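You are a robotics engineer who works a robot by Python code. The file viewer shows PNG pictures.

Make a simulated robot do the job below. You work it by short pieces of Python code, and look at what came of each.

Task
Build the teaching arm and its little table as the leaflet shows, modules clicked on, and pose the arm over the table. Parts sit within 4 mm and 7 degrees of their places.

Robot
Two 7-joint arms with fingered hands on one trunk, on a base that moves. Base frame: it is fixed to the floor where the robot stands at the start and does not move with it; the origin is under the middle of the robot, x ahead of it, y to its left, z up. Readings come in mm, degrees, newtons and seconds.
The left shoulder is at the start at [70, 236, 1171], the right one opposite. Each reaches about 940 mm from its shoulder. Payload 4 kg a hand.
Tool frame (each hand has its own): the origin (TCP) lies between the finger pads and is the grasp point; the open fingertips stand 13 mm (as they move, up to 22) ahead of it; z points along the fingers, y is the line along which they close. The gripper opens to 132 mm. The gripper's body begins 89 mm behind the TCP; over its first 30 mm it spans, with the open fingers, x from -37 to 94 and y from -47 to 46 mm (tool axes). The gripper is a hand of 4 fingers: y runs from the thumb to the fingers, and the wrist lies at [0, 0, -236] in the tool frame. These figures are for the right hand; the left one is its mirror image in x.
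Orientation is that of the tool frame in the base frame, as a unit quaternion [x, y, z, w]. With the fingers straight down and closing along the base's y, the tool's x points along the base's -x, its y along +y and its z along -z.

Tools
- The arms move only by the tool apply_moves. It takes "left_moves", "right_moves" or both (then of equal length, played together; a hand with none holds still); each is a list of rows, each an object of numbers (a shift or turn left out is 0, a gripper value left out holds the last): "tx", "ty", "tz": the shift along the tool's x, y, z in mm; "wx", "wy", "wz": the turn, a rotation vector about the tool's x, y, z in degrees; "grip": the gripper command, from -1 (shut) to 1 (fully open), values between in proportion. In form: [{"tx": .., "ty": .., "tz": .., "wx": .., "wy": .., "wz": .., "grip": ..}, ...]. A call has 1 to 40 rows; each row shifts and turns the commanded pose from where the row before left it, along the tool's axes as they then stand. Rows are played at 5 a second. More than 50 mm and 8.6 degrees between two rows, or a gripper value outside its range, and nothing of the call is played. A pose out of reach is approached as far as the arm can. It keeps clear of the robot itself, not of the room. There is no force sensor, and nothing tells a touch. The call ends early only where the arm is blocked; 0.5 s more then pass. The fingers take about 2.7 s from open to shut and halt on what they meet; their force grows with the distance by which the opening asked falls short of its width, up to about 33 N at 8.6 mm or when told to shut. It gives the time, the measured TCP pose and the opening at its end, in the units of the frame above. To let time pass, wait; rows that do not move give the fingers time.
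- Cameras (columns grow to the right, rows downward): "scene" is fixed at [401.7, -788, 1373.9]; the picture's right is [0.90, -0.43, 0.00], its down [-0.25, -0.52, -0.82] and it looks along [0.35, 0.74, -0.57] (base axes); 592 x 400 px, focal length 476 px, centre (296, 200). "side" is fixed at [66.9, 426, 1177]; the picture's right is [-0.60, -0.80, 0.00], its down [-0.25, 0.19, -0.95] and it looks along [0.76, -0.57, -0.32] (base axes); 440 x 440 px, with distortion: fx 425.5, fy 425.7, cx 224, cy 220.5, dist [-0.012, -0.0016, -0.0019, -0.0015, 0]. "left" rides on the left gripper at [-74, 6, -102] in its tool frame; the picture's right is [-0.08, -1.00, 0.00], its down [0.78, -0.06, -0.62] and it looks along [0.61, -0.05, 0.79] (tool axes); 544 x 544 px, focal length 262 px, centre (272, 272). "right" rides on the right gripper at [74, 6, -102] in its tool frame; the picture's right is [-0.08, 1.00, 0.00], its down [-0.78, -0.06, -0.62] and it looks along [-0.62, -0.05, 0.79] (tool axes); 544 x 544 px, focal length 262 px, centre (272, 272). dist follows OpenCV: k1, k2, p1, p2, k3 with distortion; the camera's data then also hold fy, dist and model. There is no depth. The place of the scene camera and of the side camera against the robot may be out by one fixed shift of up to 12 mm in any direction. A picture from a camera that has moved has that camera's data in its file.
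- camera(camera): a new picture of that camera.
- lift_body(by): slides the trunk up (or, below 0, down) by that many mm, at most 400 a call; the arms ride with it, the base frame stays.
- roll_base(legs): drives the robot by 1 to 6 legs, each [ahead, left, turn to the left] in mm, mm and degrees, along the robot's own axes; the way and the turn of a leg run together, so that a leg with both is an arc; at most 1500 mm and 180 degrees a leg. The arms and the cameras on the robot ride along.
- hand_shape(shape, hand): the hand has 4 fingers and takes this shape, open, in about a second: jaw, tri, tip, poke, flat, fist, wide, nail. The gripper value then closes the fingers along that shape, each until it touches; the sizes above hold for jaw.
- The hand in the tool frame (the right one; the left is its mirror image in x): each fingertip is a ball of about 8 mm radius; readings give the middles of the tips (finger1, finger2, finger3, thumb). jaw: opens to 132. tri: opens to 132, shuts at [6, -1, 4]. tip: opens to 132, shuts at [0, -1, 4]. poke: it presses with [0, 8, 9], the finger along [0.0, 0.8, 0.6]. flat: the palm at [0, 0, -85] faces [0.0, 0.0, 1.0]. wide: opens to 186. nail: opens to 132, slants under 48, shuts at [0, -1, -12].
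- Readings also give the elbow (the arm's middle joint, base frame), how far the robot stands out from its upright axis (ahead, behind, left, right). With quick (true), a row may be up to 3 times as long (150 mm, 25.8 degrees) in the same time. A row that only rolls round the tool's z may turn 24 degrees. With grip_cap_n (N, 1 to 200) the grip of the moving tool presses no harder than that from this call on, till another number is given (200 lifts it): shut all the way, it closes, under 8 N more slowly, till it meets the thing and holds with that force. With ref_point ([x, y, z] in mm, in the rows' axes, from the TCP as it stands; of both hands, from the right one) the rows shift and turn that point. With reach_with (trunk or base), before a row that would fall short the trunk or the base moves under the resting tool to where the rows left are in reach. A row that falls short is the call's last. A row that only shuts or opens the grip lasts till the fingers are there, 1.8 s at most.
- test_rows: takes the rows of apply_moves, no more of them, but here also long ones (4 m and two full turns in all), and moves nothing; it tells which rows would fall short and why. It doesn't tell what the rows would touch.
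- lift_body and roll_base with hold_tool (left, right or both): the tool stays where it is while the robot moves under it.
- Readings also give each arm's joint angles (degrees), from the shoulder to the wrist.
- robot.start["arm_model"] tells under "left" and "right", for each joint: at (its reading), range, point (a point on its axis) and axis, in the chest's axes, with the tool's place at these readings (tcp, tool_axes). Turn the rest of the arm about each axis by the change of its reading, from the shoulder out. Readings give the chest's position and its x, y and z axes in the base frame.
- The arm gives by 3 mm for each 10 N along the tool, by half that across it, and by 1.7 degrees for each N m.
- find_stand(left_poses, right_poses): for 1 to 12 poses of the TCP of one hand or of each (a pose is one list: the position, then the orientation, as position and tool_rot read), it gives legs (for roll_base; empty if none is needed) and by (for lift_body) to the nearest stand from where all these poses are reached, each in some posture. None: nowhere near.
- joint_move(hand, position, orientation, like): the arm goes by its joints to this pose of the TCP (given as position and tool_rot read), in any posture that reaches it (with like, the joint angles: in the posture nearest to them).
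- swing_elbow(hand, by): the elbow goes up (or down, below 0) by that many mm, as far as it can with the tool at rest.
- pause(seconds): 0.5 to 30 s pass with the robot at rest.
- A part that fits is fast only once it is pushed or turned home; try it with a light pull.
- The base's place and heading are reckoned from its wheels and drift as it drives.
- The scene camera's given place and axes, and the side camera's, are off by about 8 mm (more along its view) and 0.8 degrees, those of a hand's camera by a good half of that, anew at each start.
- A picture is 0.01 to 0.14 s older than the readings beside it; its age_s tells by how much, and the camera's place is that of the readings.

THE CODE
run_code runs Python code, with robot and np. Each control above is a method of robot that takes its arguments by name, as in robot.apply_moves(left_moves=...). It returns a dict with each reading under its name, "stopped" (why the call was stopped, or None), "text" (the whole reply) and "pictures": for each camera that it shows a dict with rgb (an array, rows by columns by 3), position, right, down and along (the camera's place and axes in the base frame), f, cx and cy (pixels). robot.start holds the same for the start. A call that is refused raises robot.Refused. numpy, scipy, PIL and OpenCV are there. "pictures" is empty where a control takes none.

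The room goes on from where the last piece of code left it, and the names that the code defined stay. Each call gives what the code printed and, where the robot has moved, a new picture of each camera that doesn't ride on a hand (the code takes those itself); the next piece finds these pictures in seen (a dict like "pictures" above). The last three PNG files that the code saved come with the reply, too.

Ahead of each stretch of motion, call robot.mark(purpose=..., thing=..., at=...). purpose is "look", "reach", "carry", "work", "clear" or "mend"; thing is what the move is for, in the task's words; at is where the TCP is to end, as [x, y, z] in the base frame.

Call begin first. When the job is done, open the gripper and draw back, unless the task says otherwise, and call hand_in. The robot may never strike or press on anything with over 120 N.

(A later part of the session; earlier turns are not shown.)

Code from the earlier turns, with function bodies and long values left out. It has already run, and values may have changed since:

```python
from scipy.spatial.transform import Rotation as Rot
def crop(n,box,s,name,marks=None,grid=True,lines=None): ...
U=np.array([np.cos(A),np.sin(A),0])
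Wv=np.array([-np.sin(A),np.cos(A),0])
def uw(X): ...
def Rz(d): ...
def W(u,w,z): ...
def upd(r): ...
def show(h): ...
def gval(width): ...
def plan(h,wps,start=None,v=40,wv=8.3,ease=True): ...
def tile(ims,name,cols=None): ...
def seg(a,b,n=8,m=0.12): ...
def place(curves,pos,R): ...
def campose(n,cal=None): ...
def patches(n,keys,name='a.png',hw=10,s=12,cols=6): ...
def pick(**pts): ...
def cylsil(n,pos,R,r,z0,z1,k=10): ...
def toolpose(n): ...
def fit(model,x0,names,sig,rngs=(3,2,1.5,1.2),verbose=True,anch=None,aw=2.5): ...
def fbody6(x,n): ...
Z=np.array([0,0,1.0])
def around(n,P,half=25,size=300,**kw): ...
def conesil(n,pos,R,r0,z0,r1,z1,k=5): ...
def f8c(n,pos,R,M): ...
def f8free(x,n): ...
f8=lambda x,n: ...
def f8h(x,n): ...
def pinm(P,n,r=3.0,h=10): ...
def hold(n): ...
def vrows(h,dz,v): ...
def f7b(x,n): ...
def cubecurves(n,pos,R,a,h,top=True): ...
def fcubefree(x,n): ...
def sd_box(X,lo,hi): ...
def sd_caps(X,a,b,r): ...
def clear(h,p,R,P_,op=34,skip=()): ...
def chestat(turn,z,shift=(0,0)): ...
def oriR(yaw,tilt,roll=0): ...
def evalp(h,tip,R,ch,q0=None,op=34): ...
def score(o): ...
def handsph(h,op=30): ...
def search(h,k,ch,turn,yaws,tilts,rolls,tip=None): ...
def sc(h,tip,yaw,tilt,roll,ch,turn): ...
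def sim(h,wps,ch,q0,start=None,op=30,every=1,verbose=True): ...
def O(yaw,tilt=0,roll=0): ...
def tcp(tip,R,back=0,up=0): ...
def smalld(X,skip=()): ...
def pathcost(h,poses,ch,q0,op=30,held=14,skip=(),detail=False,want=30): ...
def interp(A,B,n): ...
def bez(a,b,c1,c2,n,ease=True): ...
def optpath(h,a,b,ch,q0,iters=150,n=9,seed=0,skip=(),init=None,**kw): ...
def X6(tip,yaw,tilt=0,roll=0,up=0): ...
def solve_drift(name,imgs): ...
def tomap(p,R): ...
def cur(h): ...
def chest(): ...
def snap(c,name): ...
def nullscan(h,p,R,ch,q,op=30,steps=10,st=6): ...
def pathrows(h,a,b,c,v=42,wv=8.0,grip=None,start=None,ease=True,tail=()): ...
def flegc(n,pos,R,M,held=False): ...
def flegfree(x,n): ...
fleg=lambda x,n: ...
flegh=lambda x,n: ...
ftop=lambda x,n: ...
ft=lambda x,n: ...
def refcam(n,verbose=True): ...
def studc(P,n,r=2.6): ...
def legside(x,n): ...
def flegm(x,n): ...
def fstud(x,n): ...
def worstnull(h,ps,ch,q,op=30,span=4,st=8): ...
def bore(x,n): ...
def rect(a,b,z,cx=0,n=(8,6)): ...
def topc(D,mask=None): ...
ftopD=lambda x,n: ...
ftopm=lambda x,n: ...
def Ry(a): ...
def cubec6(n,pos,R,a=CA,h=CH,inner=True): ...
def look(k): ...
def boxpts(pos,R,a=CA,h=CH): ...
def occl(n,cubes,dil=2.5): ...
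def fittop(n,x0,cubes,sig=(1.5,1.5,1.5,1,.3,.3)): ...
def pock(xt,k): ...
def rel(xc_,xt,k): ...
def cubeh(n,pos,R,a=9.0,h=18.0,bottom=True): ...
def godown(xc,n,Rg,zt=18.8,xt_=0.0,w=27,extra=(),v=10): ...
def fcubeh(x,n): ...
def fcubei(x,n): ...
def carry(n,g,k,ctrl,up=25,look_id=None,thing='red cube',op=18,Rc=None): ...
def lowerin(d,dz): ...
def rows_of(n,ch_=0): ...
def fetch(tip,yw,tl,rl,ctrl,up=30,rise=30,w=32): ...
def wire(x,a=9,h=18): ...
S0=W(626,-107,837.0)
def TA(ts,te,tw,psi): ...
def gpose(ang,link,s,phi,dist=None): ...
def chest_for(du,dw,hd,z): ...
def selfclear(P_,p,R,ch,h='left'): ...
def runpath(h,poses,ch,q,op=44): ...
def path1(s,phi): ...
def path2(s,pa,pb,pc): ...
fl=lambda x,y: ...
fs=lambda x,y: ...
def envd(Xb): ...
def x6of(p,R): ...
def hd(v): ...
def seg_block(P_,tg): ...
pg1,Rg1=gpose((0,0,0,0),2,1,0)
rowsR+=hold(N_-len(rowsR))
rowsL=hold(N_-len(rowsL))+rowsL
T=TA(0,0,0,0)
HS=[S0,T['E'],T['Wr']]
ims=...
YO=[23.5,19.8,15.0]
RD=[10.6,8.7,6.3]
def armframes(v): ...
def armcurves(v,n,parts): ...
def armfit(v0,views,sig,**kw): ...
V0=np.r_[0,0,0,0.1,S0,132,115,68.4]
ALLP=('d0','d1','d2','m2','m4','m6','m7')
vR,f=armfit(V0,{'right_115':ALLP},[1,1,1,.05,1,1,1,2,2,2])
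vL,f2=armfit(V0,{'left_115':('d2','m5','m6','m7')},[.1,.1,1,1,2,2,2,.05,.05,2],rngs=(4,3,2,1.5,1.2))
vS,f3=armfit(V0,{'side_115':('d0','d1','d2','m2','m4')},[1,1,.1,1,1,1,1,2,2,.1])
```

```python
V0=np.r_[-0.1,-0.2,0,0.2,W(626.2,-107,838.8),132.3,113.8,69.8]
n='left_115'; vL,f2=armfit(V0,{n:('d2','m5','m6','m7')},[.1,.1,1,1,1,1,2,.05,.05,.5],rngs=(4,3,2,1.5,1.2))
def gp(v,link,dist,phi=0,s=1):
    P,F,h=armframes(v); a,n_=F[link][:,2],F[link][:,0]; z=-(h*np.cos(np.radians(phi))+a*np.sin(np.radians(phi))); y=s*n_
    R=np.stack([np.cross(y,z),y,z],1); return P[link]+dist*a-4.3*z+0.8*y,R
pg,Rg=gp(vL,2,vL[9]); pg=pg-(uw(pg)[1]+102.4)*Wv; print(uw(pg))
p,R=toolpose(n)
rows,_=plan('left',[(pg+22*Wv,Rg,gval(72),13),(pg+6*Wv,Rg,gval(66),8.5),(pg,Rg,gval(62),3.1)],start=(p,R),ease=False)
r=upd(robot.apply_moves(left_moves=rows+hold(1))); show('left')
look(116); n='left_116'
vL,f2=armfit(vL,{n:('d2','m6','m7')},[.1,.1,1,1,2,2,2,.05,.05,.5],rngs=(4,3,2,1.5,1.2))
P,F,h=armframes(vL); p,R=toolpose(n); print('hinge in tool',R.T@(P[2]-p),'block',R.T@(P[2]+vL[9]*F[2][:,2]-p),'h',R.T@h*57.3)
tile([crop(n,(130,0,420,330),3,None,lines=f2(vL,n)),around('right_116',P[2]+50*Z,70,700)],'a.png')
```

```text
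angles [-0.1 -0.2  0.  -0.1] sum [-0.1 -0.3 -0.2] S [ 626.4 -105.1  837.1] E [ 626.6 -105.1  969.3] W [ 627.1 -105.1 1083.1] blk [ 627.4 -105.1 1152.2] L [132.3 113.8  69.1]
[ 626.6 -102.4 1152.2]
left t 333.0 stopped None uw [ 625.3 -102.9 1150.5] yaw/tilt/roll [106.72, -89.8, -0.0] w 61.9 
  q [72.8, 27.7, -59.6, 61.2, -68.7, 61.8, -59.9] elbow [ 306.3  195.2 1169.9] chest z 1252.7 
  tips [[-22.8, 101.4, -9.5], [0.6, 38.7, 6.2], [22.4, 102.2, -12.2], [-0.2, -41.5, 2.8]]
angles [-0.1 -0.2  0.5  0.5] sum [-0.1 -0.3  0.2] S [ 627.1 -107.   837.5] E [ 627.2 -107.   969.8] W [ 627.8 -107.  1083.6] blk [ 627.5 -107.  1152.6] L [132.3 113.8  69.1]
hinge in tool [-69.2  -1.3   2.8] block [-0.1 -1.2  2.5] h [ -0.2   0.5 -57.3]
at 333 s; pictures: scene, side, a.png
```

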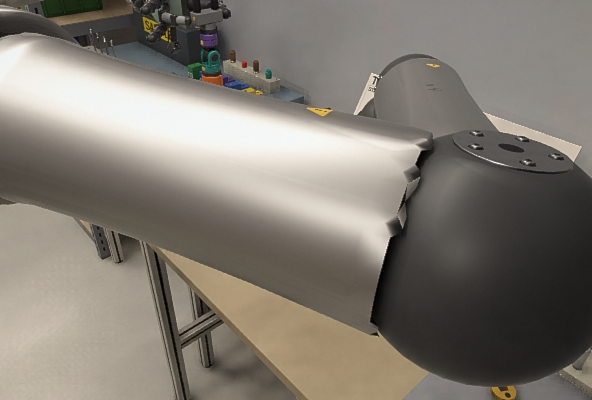

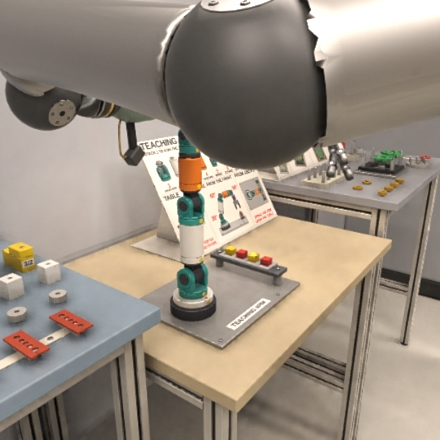

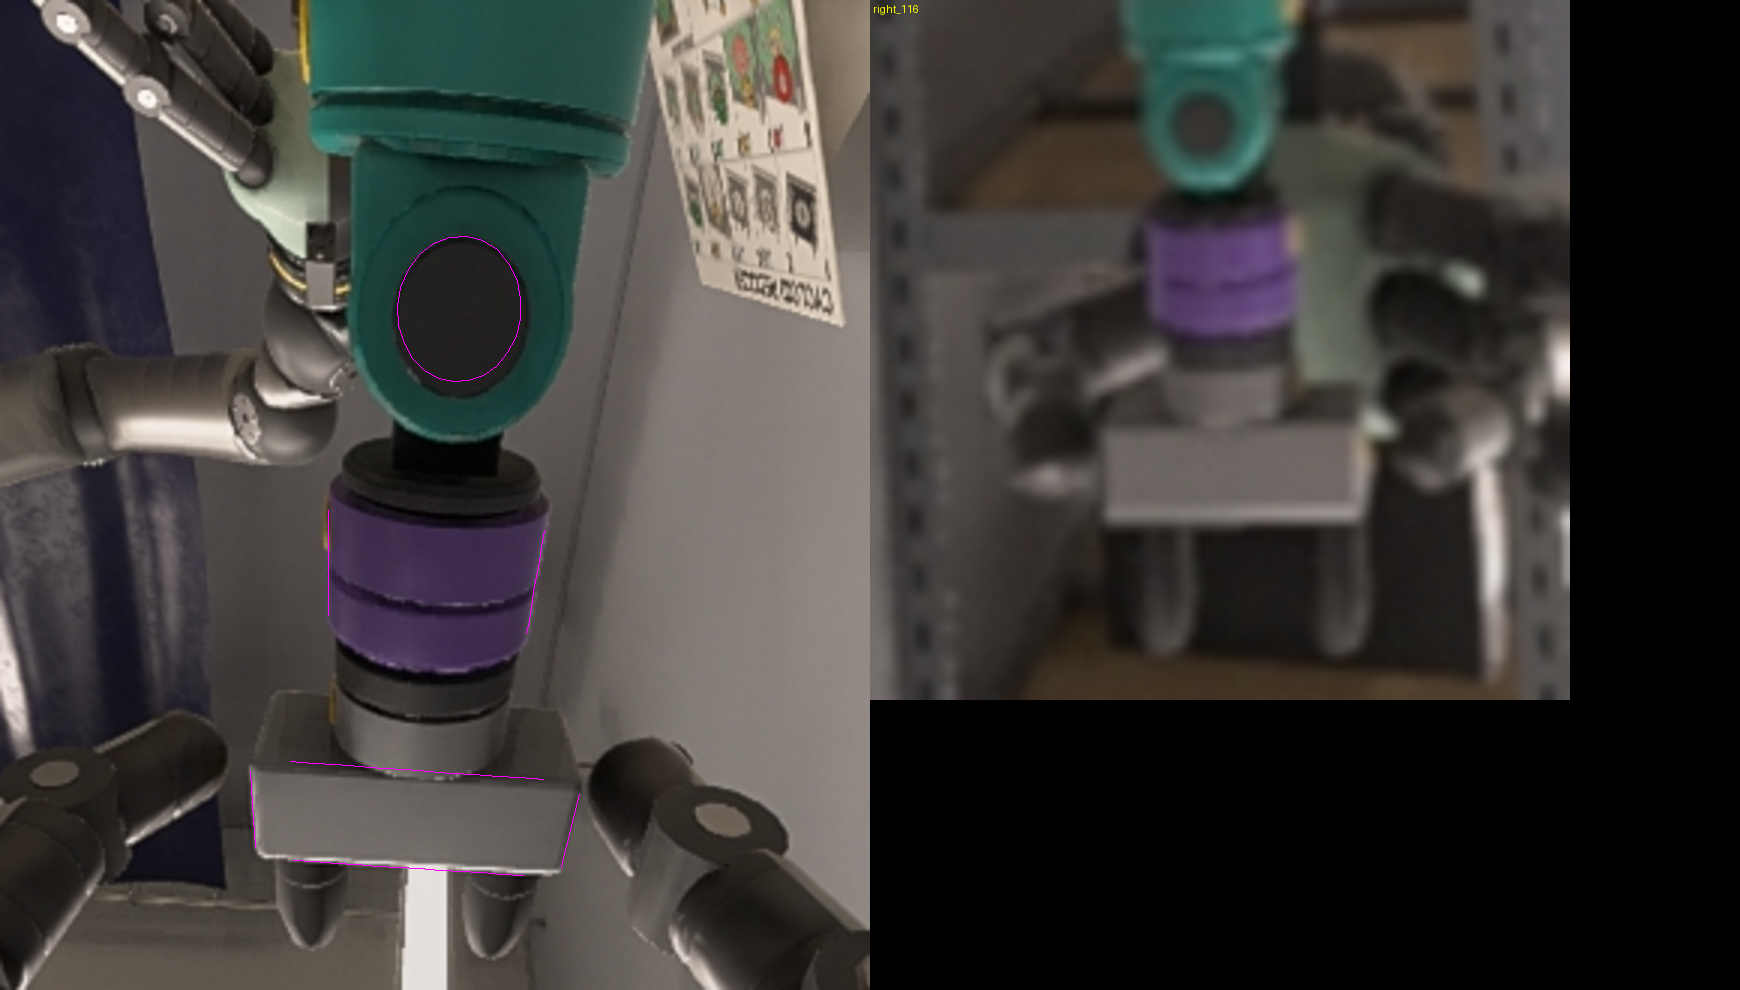

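```python
robot.mark(purpose='work',thing='wrist joint of the teaching arm',at=gpose((0,0,90,0),2,1,0)[0].round(1).tolist())
r=upd(robot.apply_moves(left_moves=[dict(grip=gval(38))],grip_cap_n=20)); show('left')
look(117); n='left_117'
for rd,yo in ((6.8,15.0),(6.7,16.0),(6.6,17.0)):
    RD[2]=rd; YO[2]=yo
    vL,f2=armfit(np.r_[vL[:9],69.0],{n:('d2','m6','m7h')},[.1,.1,1,1,2,2,2,.05,.05,1.5],rngs=(5,4,3,2,1.5,1.2))
    P,F,h=armframes(vL); p,R=toolpose(n); print('hinge in tool',(R.T@(P[2]-p)).round(2),'block',R.T@(P[2]+vL[9]*F[2][:,2]-p),'h',R.T@h*57.3)
vR,f=armfit(V0,{'right_117':('d0','d1','d2','m2','m4','m6','m7h')},[1,1,1,.05,1,1,1,.3,.3,1])
tile([crop(n,(130,0,420,330),3,None,lines=f2(vL,n)),around('right_117',P[2]+50*Z,70,700)],'a.png')
```

```text
left t 334.3 stopped None uw [ 625.3 -103.  1150.2] yaw/tilt/roll [106.72, -89.8, -0.0] w 46.6 
  q [72.8, 27.7, -59.7, 61.2, -68.7, 61.9, -60.0] elbow [ 306.3  195.2 1169.9] chest z 1252.7 
  tips [[-22.9, 88.8, -1.5], [-0.3, 29.5, 5.5], [23.1, 92.0, -3.6], [0.2, -33.4, 3.0]]
angles [-0.1 -0.2  0.7  0.6] sum [-0.1 -0.2  0.5] S [ 626.9 -104.9  837.9] E [ 627.1 -104.9  970.2] W [ 627.6 -104.9 1084. ] blk [ 627.1 -104.9 1151.3] L [132.3 113.8  67.3]
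hinge in tool [-68.4  -1.1   0.6] block [-1.1 -0.7  0.3] h [ -0.2   0.6 -57.3]
angles [-0.1 -0.2  0.8  0.8] sum [-0.1 -0.2  0.6] S [ 626.9 -104.6  837.7] E [ 627.1 -104.6  970. ] W [ 627.6 -104.5 1083.8] blk [ 627.  -104.6 1151. ] L [132.3 113.8  67.1]
hinge in tool [-68.6  -1.1   0.2] block [-1.4 -0.6  0. ] h [ -0.2   0.7 -57.3]
angles [-0.1 -0.2  0.8  0.8] sum [-0.1 -0.2  0.5] S [ 626.9 -104.3  837.6] E [ 627.1 -104.3  969.9] W [ 627.6 -104.3 1083.7] blk [ 627.  -104.3 1150.8] L [132.3 113.8  67.1]
hinge in tool [-68.7  -1.1  -0. ] block [-1.6 -0.6 -0.2] h [ -0.2   0.8 -57.3]
angles [-0.  -0.1 -1.   0.2] sum [-0.  -0.1 -1.1] S [ 626.  -107.   838.2] E [ 626.1 -107.   970.6] W [ 626.2 -107.  1084. ] blk [ 627.5 -107.  1154.4] L [132.4 113.4  70.5]
at 334 s; pictures: scene, side, a.png
```

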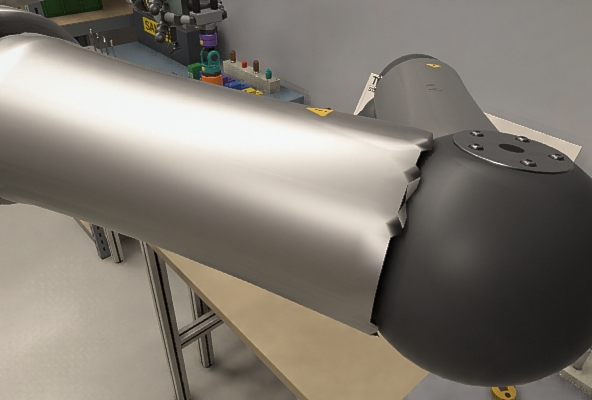

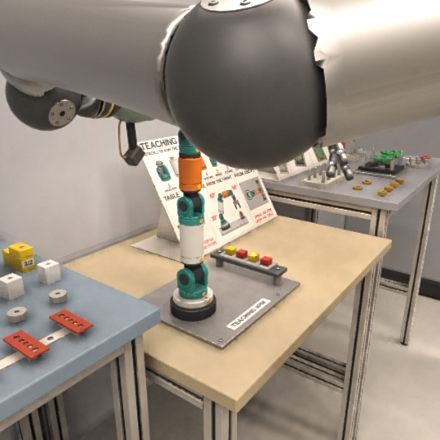

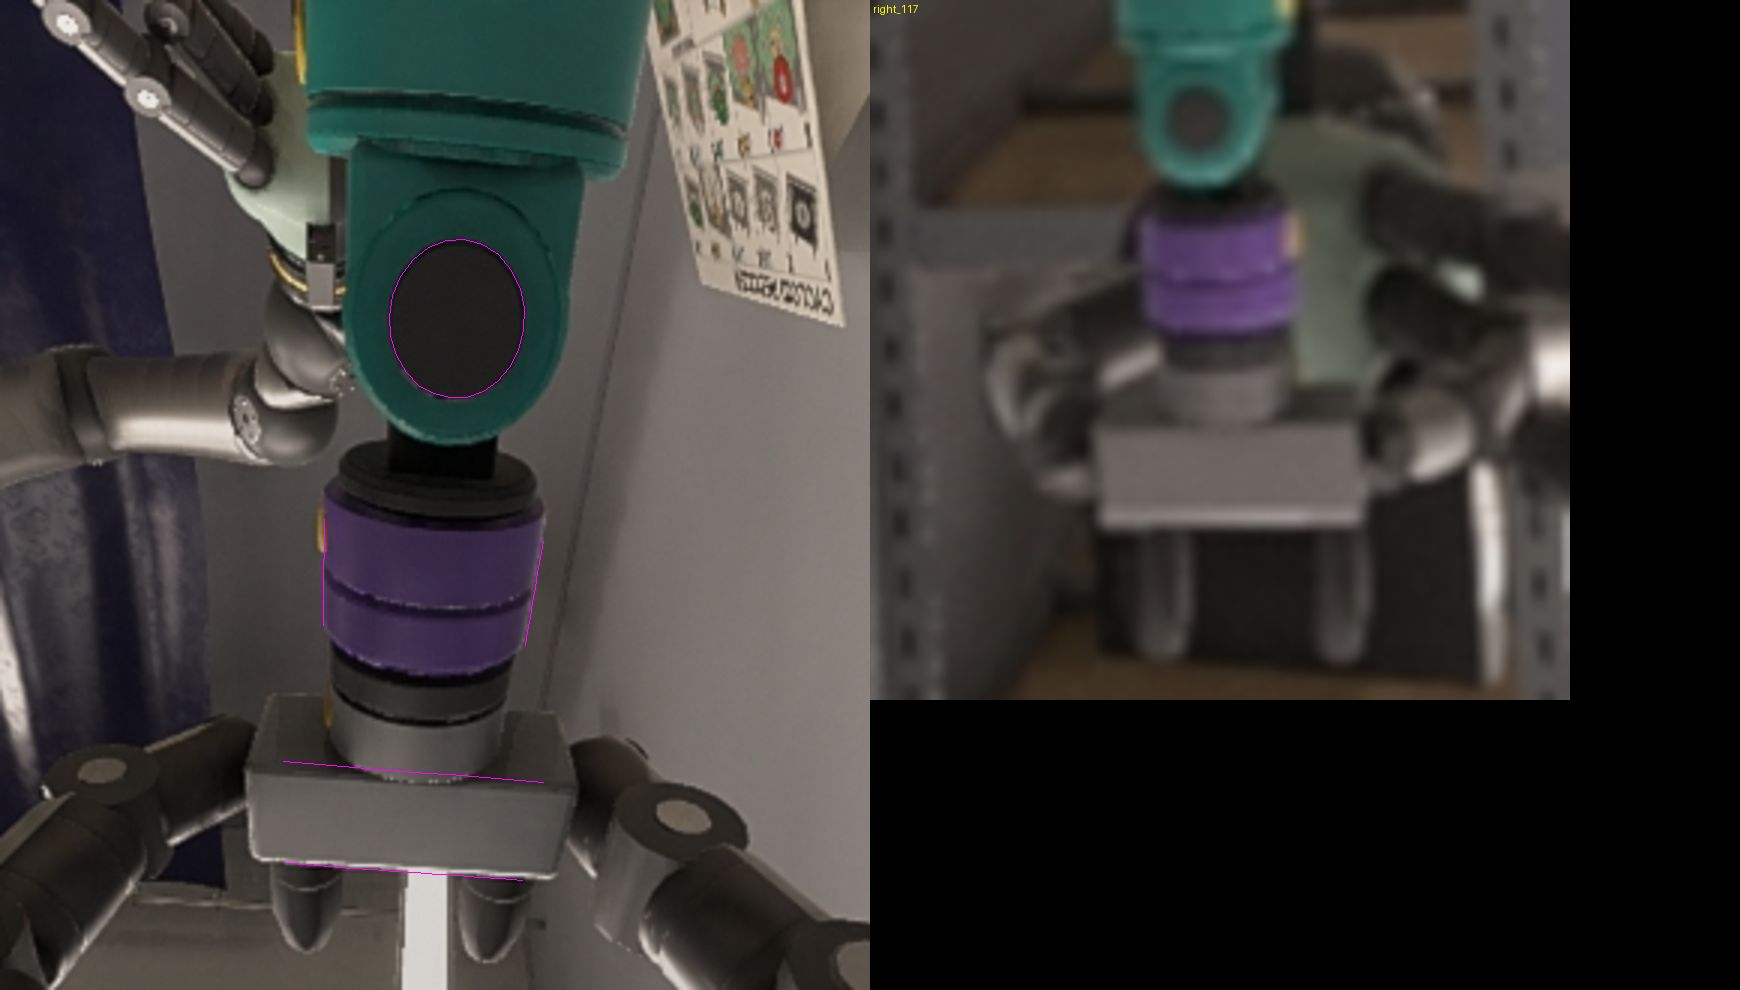

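```python
RD[2]=6.7; YO[2]=16.0; HP=[-68.5,-1.1,3.0]
rows=[dict(tx=-0.6,wz=2.5),dict(wz=4.5),dict(wz=6.0),dict(wz=6.0),dict(wz=4.0),dict(wz=2.0)]
print(robot.test_rows(left_moves=rows+[dict(wz=8.0)]*8,ref_point=HP)['text'][:200])
r=upd(robot.apply_moves(left_moves=rows+hold(1),ref_point=HP)); show('left')
look(118); n='left_118'
v=V0.copy(); v[2]=23
vR,f=armfit(v,{'right_118':('d0','d1','d2','m2','m4','m6','m7h')},[1,1,4,.05,.5,.3,.7,.2,.2,.5],rngs=(5,4,3,2,1.5,1.2))
v=vL.copy(); v[2]=24
vL2,f2=armfit(v,{n:('d2','m5','m6','m7h')},[.3,.3,4,1,2,2,2,.05,.05,.5],rngs=(8,6,4,3,2,1.5,1.2))
P,F,h=armframes(vL2); p,R=toolpose(n); print('hinge in tool',(R.T@(P[2]-p)).round(2),'block',R.T@(P[2]+vL2[9]*F[2][:,2]-p))
tile([crop(n,(130,0,420,330),3,None,lines=f2(vL2,n)),crop('right_118',(220,140,350,420),3.5,None,lines=f(vR,'right_118'))],'a.png')
```

```text
every row is in reach
left fingertips at the last pose, as now bent (base frame): [[584.0, 75.0, 993.0], [564.0, 63.0, 1053.0], [539.0, 63.0, 992.0], [565.0, 65.0, 1116.0]]
left t 336.0 stopped None uw [ 596.3 -103.  1142.9] yaw/tilt/roll [106.66, -65.16, -24.84] w 46.6 
  q [67.8, 34.0, -58.3, 73.6, -59.8, 60.0, -75.9] elbow [ 274.8  218.9 1156.5] chest z 1252.7 
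  tips [[-23.1, 79.9, 2.9], [-0.3, 29.5, 5.5], [23.4, 78.3, 3.9], [0.2, -33.4, 3.0]]
angles [-0.   0.1 24.   0.2] sum [-0.  0. 24.] S [ 625.9 -107.   838.1] E [ 626.  -107.   970.5] W [ 625.9 -107.  1084.2] blk [ 597.2 -107.1 1148.4] L [132.3 113.7  70.3]
angles [-0.3 -1.2 27.2  1.7] sum [-0.3 -1.5 25.7] S [ 623.4 -104.7  836.7] E [ 624.2 -104.7  969. ] W [ 627.2 -104.6 1082.8] blk [ 597.5 -105.5 1144.6] L [132.3 113.8  68.6]
hinge in tool [-68.6  -1.7   0.6] block [ 0.  -0.8  1.3]
at 336 s; pictures: scene, side, a.png
```

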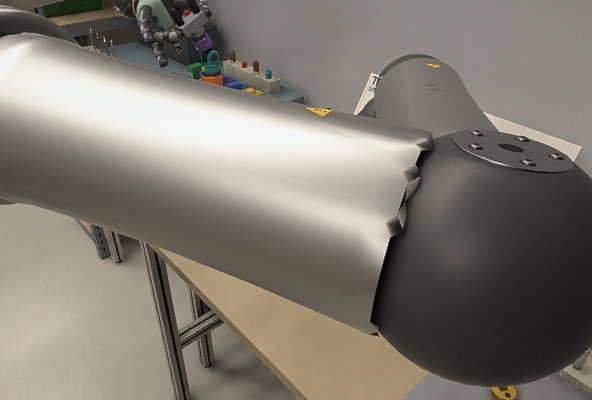

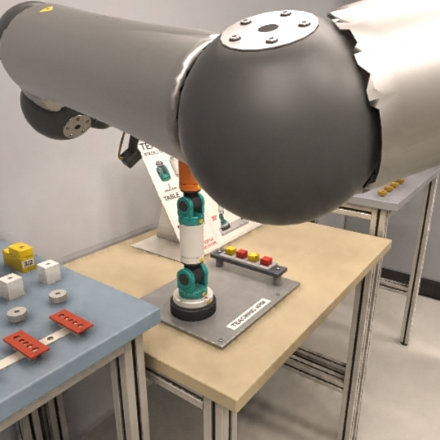

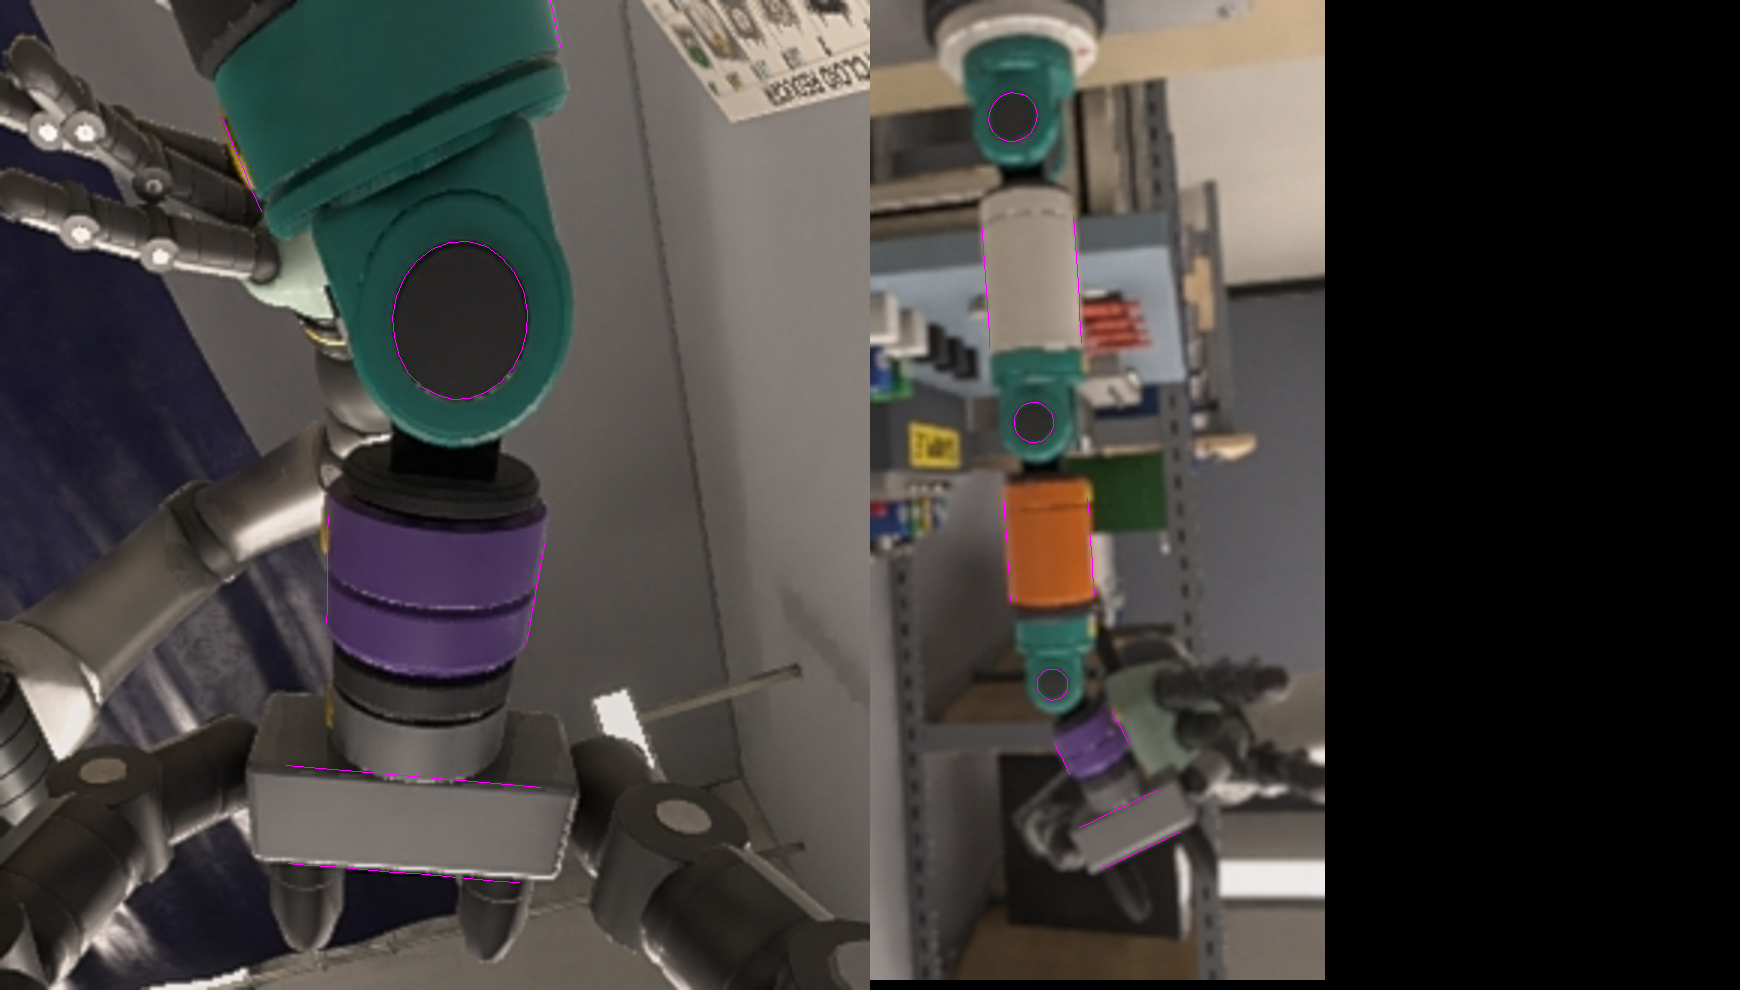

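```python
rows=[dict(wz=w_) for w_ in (4,7,7.5,7.5,7.5,7.5,7.5,7.5,5,3,1.2)]; print(sum(r_['wz'] for r_ in rows))
r=upd(robot.apply_moves(left_moves=rows+hold(2),ref_point=HP)); show('left')
look(119); n='left_119'
v=V0.copy(); v[2]=89.5
vR,f=armfit(v,{'right_119':('d0','d1','d2','m2','m4','m6','m7h')},[1,1,4,.05,.5,.3,.7,.2,.2,.5],rngs=(4,3,2,1.5,1.2))
v=vL.copy(); v[2]=90
vL2,f2=armfit(v,{n:('d2','m4','m5','m6','m7h')},[.3,.3,4,.5,2,2,2,.05,.05,.5],rngs=(8,6,4,3,2,1.5,1.2))
P,F,h=armframes(vL2); p,R=toolpose(n); print('hinge in tool',(R.T@(P[2]-p)).round(2),'block',R.T@(P[2]+vL2[9]*F[2][:,2]-p))
tile([crop(n,(0,0,420,330),3,None,lines=f2(vL2,n)),crop('right_119',(220,140,370,420),3.5,None,lines=f(vR,'right_119'))],'a.png',1)
```

```text
65.2
left t 338.8 stopped None uw [ 556.8 -101.7 1081.7] yaw/tilt/roll [-89.37, 0.21, -89.78] w 46.4 
  q [65.3, 42.9, -72.5, 84.5, -36.0, 62.4, -131.5] elbow [ 229.   252.8 1145.6] chest z 1252.7 
  tips [[-23.1, 79.9, 2.9], [-0.3, 29.5, 5.5], [23.4, 78.3, 3.9], [0.2, -33.4, 3.0]]
angles [ 0.   0.6 88.7  0.2] sum [ 0.   0.6 89.3] S [ 625.9 -107.1  838.2] E [ 625.9 -107.1  970.6] W [ 624.6 -107.1 1084.4] blk [ 554.8 -107.3 1085.2] L [132.4 113.8  69.8]
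angles [ 0.2  0.4 89.8  2.3] sum [ 0.2  0.6 90.4] S [ 628.1 -102.5  838.1] E [ 627.6 -102.5  970.4] W [ 626.4 -102.6 1084.2] blk [ 557.9 -105.4 1083.8] L [132.3 113.8  68.6]
hinge in tool [-69.3  -1.   -1.5] block [-0.8 -1.   1.3]
at 339 s; pictures: scene, side, a.png
```

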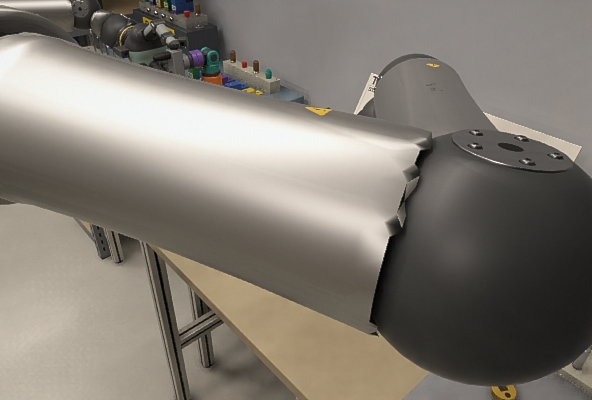

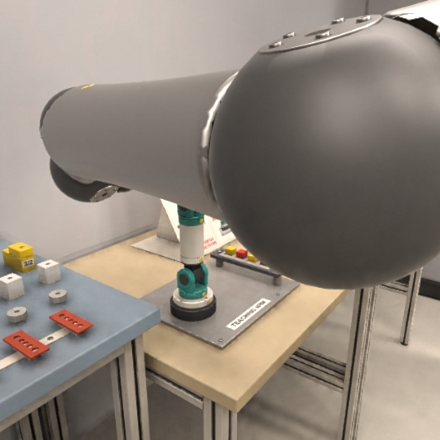

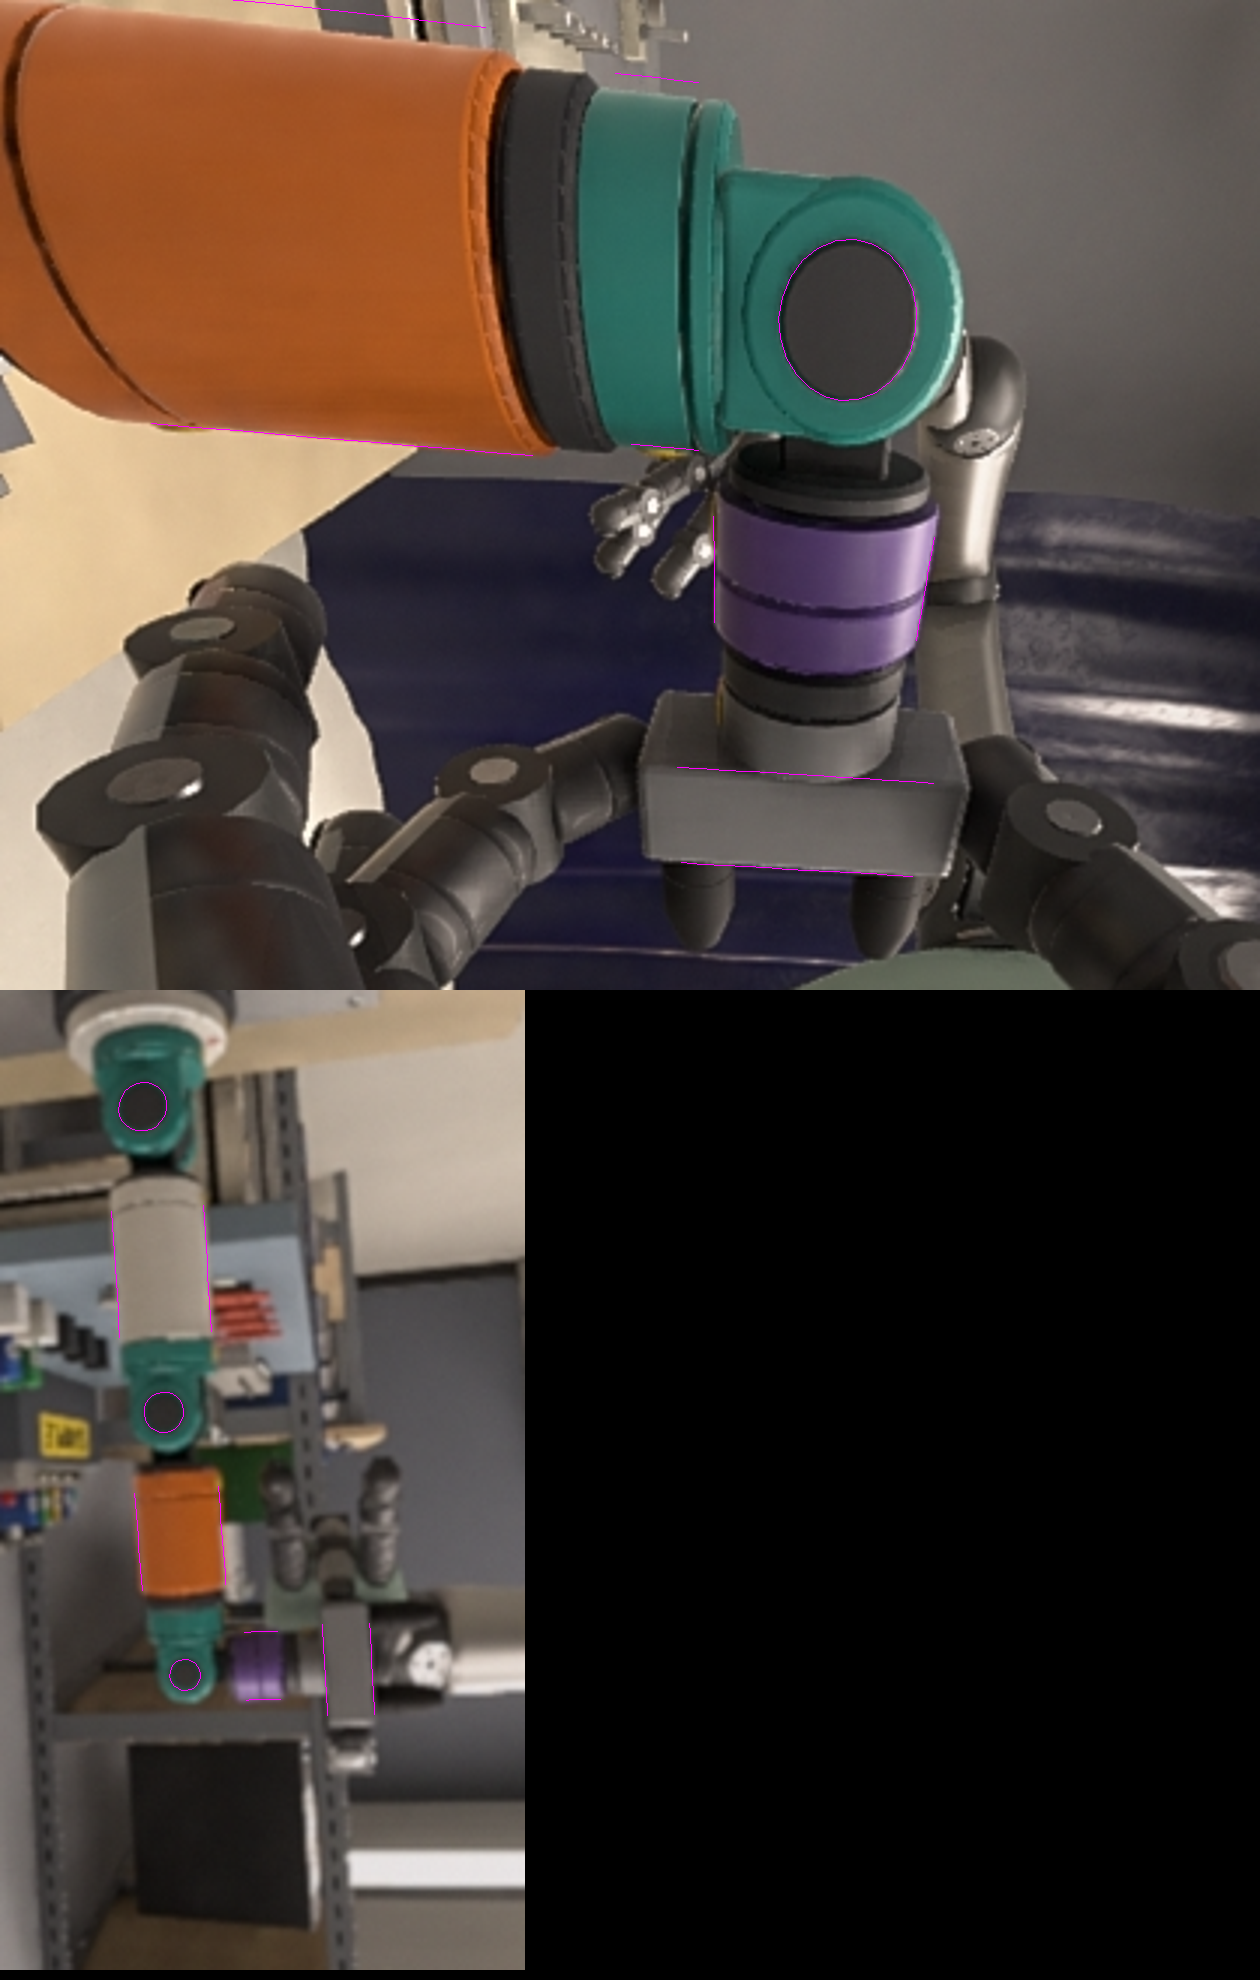

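```python
GEO=dict(r2=20.9,r4=18.3,r5=16.2,r6=14.7,c7=9.9,b7=11.8)
def armcurves(v,n,parts,G=None):
    G=G or GEO; P,F,h=armframes(v); o=campose(n)[0]; C=[]
    for i in range(3):
        if 'd%d'%i in parts:
            s=np.sign((o-P[i])@h); t=np.radians(np.linspace(0,360,25))[:,None]
            C.append(P[i]+s*YO[i]*h+G.get('rd%d'%i,RD[i])*(np.cos(t)*F[i][:,0]+np.sin(t)*F[i][:,2]))
    if 'm2' in parts: C+=place(cylsil(n,P[0],F[0],G['r2'],44,94,12),P[0],F[0])
    if 'm4' in parts: C+=place(cylsil(n,P[1],F[1],G['r4'],40,76,14),P[1],F[1])
    if 'm5' in parts: C+=place(cylsil(n,P[1],F[1],G['r5'],v[8]-26,v[8]-19,5),P[1],F[1])
    if 'm6' in parts: C+=place(cylsil(n,P[2],F[2],G['r6'],25,40,8),P[2],F[2])
    if 'm7' in parts or 'm7h' in parts:
        s=np.sign((o-P[2])@F[2][:,1]); a_,b_,c_=25.3,G['b7']*s,G['c7']; d7=v[9]
        L=[seg([-a_,b_,d7+c_],[a_,b_,d7+c_],12),seg([-a_,b_,d7-c_],[a_,b_,d7-c_],12)]
        if 'm7' in parts: L+=[seg([a_,b_,d7-c_],[a_,b_,d7+c_],6),seg([-a_,b_,d7-c_],[-a_,b_,d7+c_],6)]
        C+=place(L,P[2],F[2])
    return C
def armfit2(v0,views,sig,keys,**kw):
    f=lambda v,n: armcurves(v[:10],n,views[n],{**GEO,**dict(zip(keys,v[10:]))})
    v=fit(f,np.r_[v0,[GEO.get(k,RD[int(k[-1])] if k.startswith('rd') else 0) for k in keys]],list(views),list(sig)+[1]*len(keys),verbose=True,**kw)
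    P,F,h=armframes(v); print('  angles',v[:4].round(2),'sum',v[:3].cumsum().round(2),'W',uw(P[2]),dict(zip(keys,v[10:].round(2)))); return v,f
v=np.r_[0,0.5,89.5,0.2,W(627.3,-106,838.0),132.3,113.8,69.5]
for psig in (.05,1):
    vL2,f2=armfit2(v,{n:('d2','m4','m5','m6','m7h')},[.02,2,4,psig,2,.6,2,.02,.02,1],['r4','r5','r6','rd2','c7'],rngs=(8,6,4,3,2,1.5,1.2))
crop(n,(0,0,420,330),3,'a.png',lines=f2(vL2,n))
v=vL.copy(); v[2]=0; v[4:7]=W(627.3,-106,838.0);v[9]=69.5
armfit2(v,{'left_117':('d2','m6','m7h')},[.02,.02,4,.05,2,.6,2,.02,.02,1],['r6','rd2','c7'],rngs=(6,4,3,2,1.5,1.2));
```

```text
fit [0.0, 0.45, 90.14, 0.19, 630.36, 78.51, 838.28, 132.3, 113.8, 68.83, 18.67, 16.48, 15.07, 6.92, 9.29] sd [0.02, 0.06, 0.14, 0.05, 0.16, 0.61, 0.06, 0.02, 0.02, 0.45, 0.11, 0.11, 0.11, 0.06, 0.11] rms 0.32 anch []
  angles [ 0.   0.5 90.1  0.2] sum [ 0.   0.5 90.6] W [ 625.4 -105.9 1084.4] {'r4': np.float64(18.67), 'r5': np.float64(16.48), 'r6': np.float64(15.07), 'rd2': np.float64(6.92), 'c7': np.float64(9.29)}
fit [0.0, 0.6, 89.93, -0.44, 630.51, 78.5, 838.28, 132.3, 113.8, 68.18, 18.68, 16.56, 14.97, 6.91, 9.19] sd [0.02, 0.09, 0.15, 0.33, 0.18, 0.64, 0.06, 0.02, 0.02, 0.57, 0.12, 0.11, 0.11, 0.06, 0.13] rms 0.32 anch []
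  angles [ 0.   0.6 89.9 -0.4] sum [ 0.   0.6 90.5] W [ 625.3 -106.  1084.4] {'r4': np.float64(18.68), 'r5': np.float64(16.56), 'r6': np.float64(14.97), 'rd2': np.float64(6.91), 'c7': np.float64(9.19)}
fit [-0.08, -0.18, 0.47, 0.8, 631.0, 78.61, 837.89, 132.3, 113.8, 69.07, 14.76, 6.86, 8.84] sd [0.02, 0.02, 0.14, 0.06, 0.22, 0.57, 0.08, 0.02, 0.02, 0.43, 0.11, 0.05, 0.1] rms 0.31 anch []
  angles [-0.1 -0.2  0.5  0.8] sum [-0.1 -0.2  0.2] W [ 627.7 -106.  1084. ] {'r6': np.float64(14.76), 'rd2': np.float64(6.86), 'c7': np.float64(8.84)}
at 339 s; pictures: a.png
```

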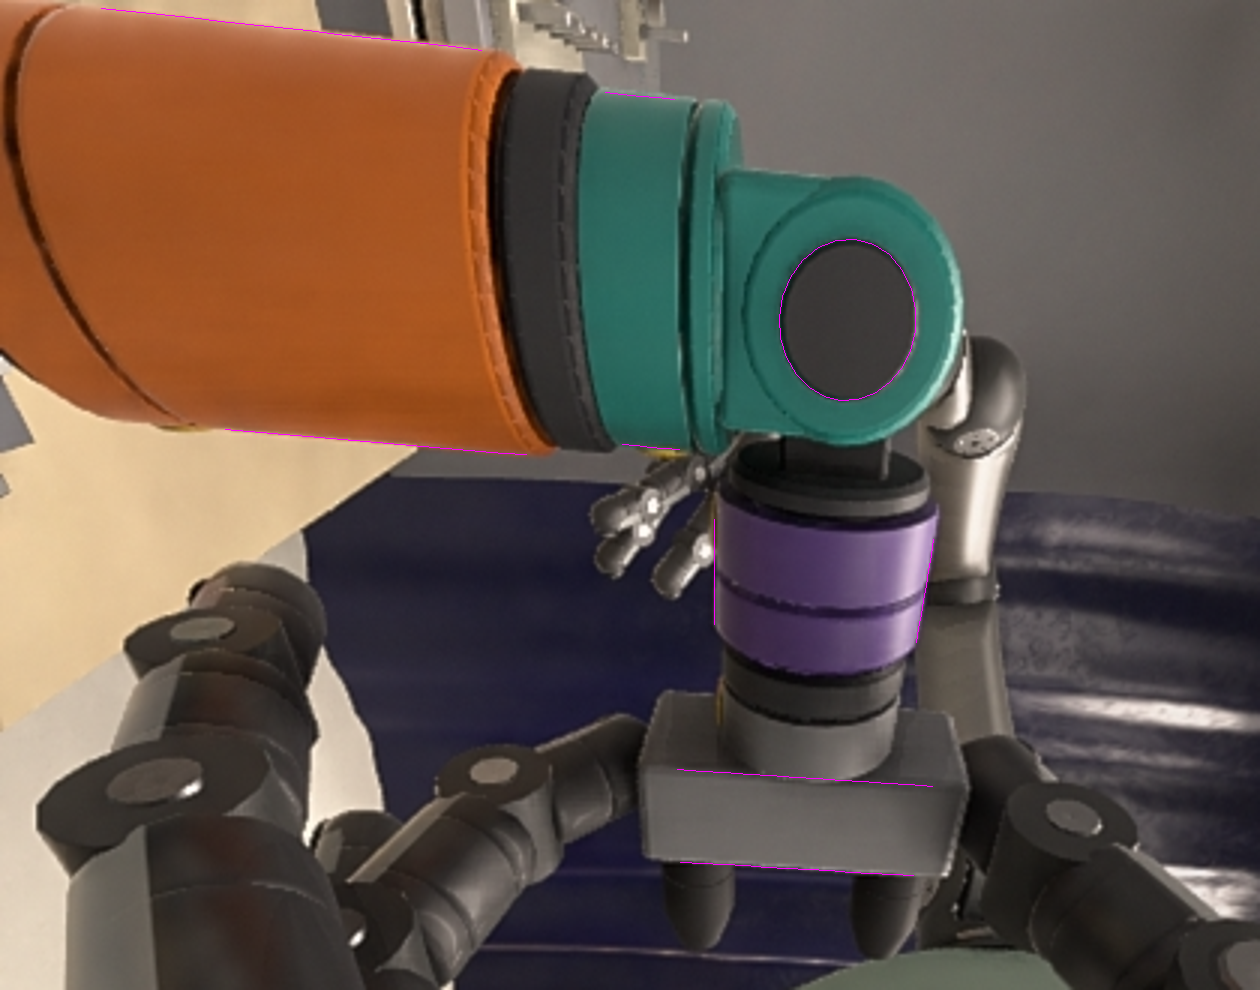

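```python
GEO.update(r4=18.65,r5=16.5,r6=14.9,c7=9.3); RD[2]=6.85
VL=np.r_[0,0.55,90,0.1,W(626.6,-106.3,838.3),132.3,113.8,69.0]
pg,Rg=gp(VL,1,42.0); p,R=toolpose('left_119'); print(uw(pg),uw(p))
def armspheres(v):
    P,F,h=armframes(v); S=[]
    for t in np.linspace(0,v[7],10): S.append((*(P[0]+t*F[0][:,2]),22))
    for t in np.linspace(0,v[8]-20,10): S.append((*(P[1]+t*F[1][:,2]),19))
    for t in np.linspace(0,50,6): S.append((*(P[2]+t*F[2][:,2]),15.5))
    for t in np.linspace(-15,15,5): S.append((*(P[2]+v[9]*F[2][:,2]+t*F[2][:,0]),13))
    for t in (-14,14):
        for k in (85,93,102): S.append((*(P[2]+k*F[2][:,2]+t*F[2][:,0]),6.5))
    return np.array(S)
def armclear(v,p,R,op,h='left',skip=()):
    S=handsph(h,op); S=np.vstack([S,[[55 if h=='left' else -55,0,-135,22]],[[x_,80,3,8.5] for x_ in (23,-23)]]); X=p+S[:,:3]@R.T; A_=armspheres(v)
    D=np.linalg.norm(X[:,None]-A_[None,:,:3],axis=2)-S[:,3][:,None]-A_[:,3][None]; D[list(skip)]=999; i,j=np.unravel_index(D.argmin(),D.shape); return round(D.min()),int(i),int(j)
def slerp(Ra,Rb,t): return Ra@Rot.from_rotvec(Rot.from_matrix(Ra.T@Rb).as_rotvec()*t).as_matrix()
wps=[(p+18*Wv,R,gval(76),18),(p+40*Wv,R,gval(72),24)]
for t,ww in zip(np.linspace(0,1,12)[1:],(48,52,54,55,55,55,55,54,52,47,38)):
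    q_=p+(pg-p)*t; wps.append((q_+ww*Wv,slerp(R,Rg,t),gval(64),30))
wps+=[(pg+22*Wv,Rg,gval(62),17),(pg+9*Wv,Rg,gval(58),14),(pg+2.5*Wv,Rg,gval(54),7),(pg,Rg,gval(52),3)]
rows,ps=plan('left',wps,start=(p,R),wv=8.5,ease=False); print(len(rows),[armclear(VL,a_,b_,62) for a_,b_ in ps])
print(robot.test_rows(left_moves=rows)['text'][:100])
```

```text
[ 625.4 -102.  1012.6] [ 557.1 -104.1 1082.8]
17 [(7, 12, 26), (23, 12, 26), (29, 12, 26), (32, 12, 24), (31, 12, 23), (30, 12, 22), (30, 12, 21), (27, 12, 19), (27, 12, 19), (29, 12, 17), (30, 12, 16), (29, 12, 15), (27, 12, 14), (17, 12, 14), (12, 12, 14), (11, 12, 14), (11, 12, 14)]
every row is in reach
left fingertips at the last pose, as now bent (base frame): [[553.0, 63.0, 987
at 339 s; pictures: scene, side
```

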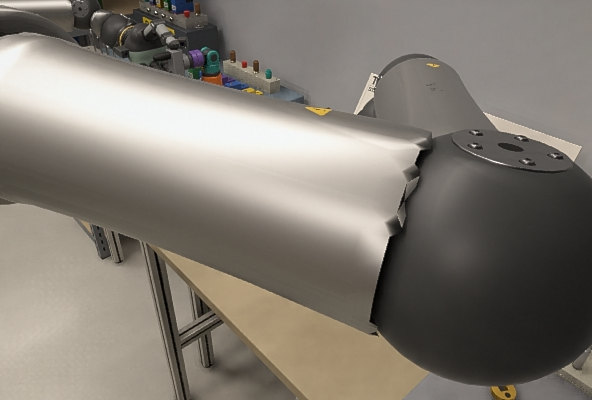

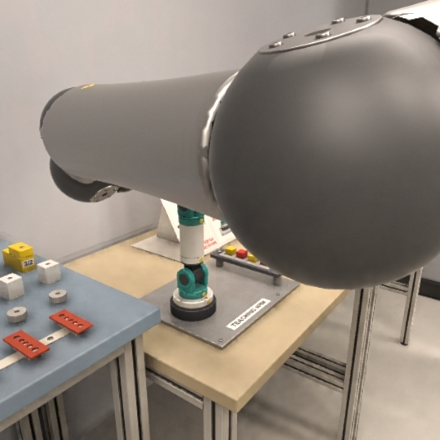

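```python
robot.mark(purpose='clear',thing='gripper module of the teaching arm',at=(p+40*Wv).round(1).tolist())
r=upd(robot.apply_moves(left_moves=[dict(grip=gval(72))]))
look(120); v=np.r_[0,0.5,90,0.2,W(626.6,-106,838.3),132.3,113.8,69.0]
armfit2(v,{'left_120':('d2','m4','m5','m6','m7h')},[.02,2,4,.05,2,.6,2,.02,.02,1],['r4','r5','r6','rd2','c7'],rngs=(6,4,3,2,1.5,1.2))
robot.mark(purpose='reach',thing='forearm of the teaching arm',at=pg.round(1).tolist())
r=upd(robot.apply_moves(left_moves=rows+hold(1))); show('left')
look(121); n='left_121'
v=V0.copy(); v[1:3]=0.5,89
vR,f=armfit(v,{'right_121':('d0','d1','d2','m2','m4','m6','m7')},[1,1,4,.05,.5,.3,.7,.2,.2,.5],rngs=(4,3,2,1.5,1.2))
vL2,f2=armfit(VL,{n:('d1','m4','m5','m6')},[.05,1,1,.1,2,2,2,.05,.05,.5],rngs=(8,6,4,3,2,1.5,1.2))
P,F,h=armframes(vL2); p,R=toolpose(n); print('elbow in tool',(R.T@(P[1]-p)).round(2),'grip pt',R.T@(P[1]+42*F[1][:,2]-p))
tile([crop(n,(0,0,544,440),2,None,lines=f2(vL2,n)),crop('right_121',(220,140,400,420),3.1,None,lines=f(vR,'right_121'))],'a.png')
```

```text
fit [-0.0, 0.29, 89.97, 0.19, 631.64, 78.32, 837.71, 132.3, 113.8, 68.3, 18.66, 16.43, 14.92, 6.92, 9.35] sd [0.02, 0.06, 0.14, 0.05, 0.17, 0.61, 0.07, 0.02, 0.02, 0.44, 0.11, 0.11, 0.1, 0.06, 0.1] rms 0.32 anch []
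  angles [-0.   0.3 90.   0.2] sum [-0.   0.3 90.3] W [ 626.9 -106.5 1083.8] {'r4': np.float64(18.66), 'r5': np.float64(16.43), 'r6': np.float64(14.92), 'rd2': np.float64(6.92), 'c7': np.float64(9.35)}
left t 344.5 stopped None uw [ 627.4  -99.5 1010.1] yaw/tilt/roll [106.55, -89.91, -0.02] w 52.5 
  q [72.9, 17.7, -84.8, 37.9, -70.2, 80.2, -83.6] elbow [ 343.7  138.3 1157. ] chest z 1252.4 
  tips [[-22.6, 102.7, -11.8], [0.4, 33.7, 5.0], [23.5, 103.5, -12.7], [-0.4, -36.6, 2.7]]
angles [-0.1  0.6 89.1  0.2] sum [-0.1  0.5 89.6] S [ 626.  -107.2  838.3] E [ 626.1 -107.2  970.7] W [ 625.1 -107.2 1084.5] blk [ 555.4 -107.5 1085. ] L [132.4 113.8  69.7]
angles [-0.   0.1 94.5  0.2] sum [-0.   0.1 94.6] S [ 626.4 -103.3  836.9] E [ 626.4 -103.3  969.2] W [ 626.2 -103.3 1083. ] blk [ 557.4 -103.5 1077.4] L [132.3 113.8  69. ]
elbow in tool [-41.7   0.7   2.9] grip pt [0.3 0.7 3. ]
at 345 s; pictures: scene, side
```

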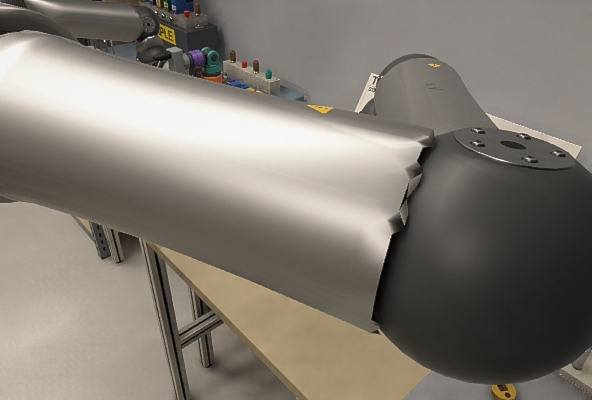

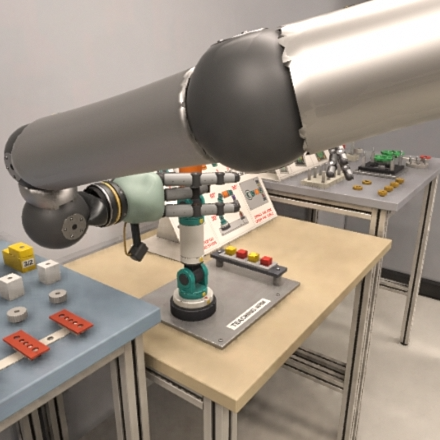

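```python
tile([crop(n,(0,0,544,440),2,None,lines=f2(vL2,n)),crop('right_121',(220,140,400,420),3.1,None,lines=f(vR,'right_121'))],'a.png',1)
```

```text
at 345 s; pictures: a.png
```

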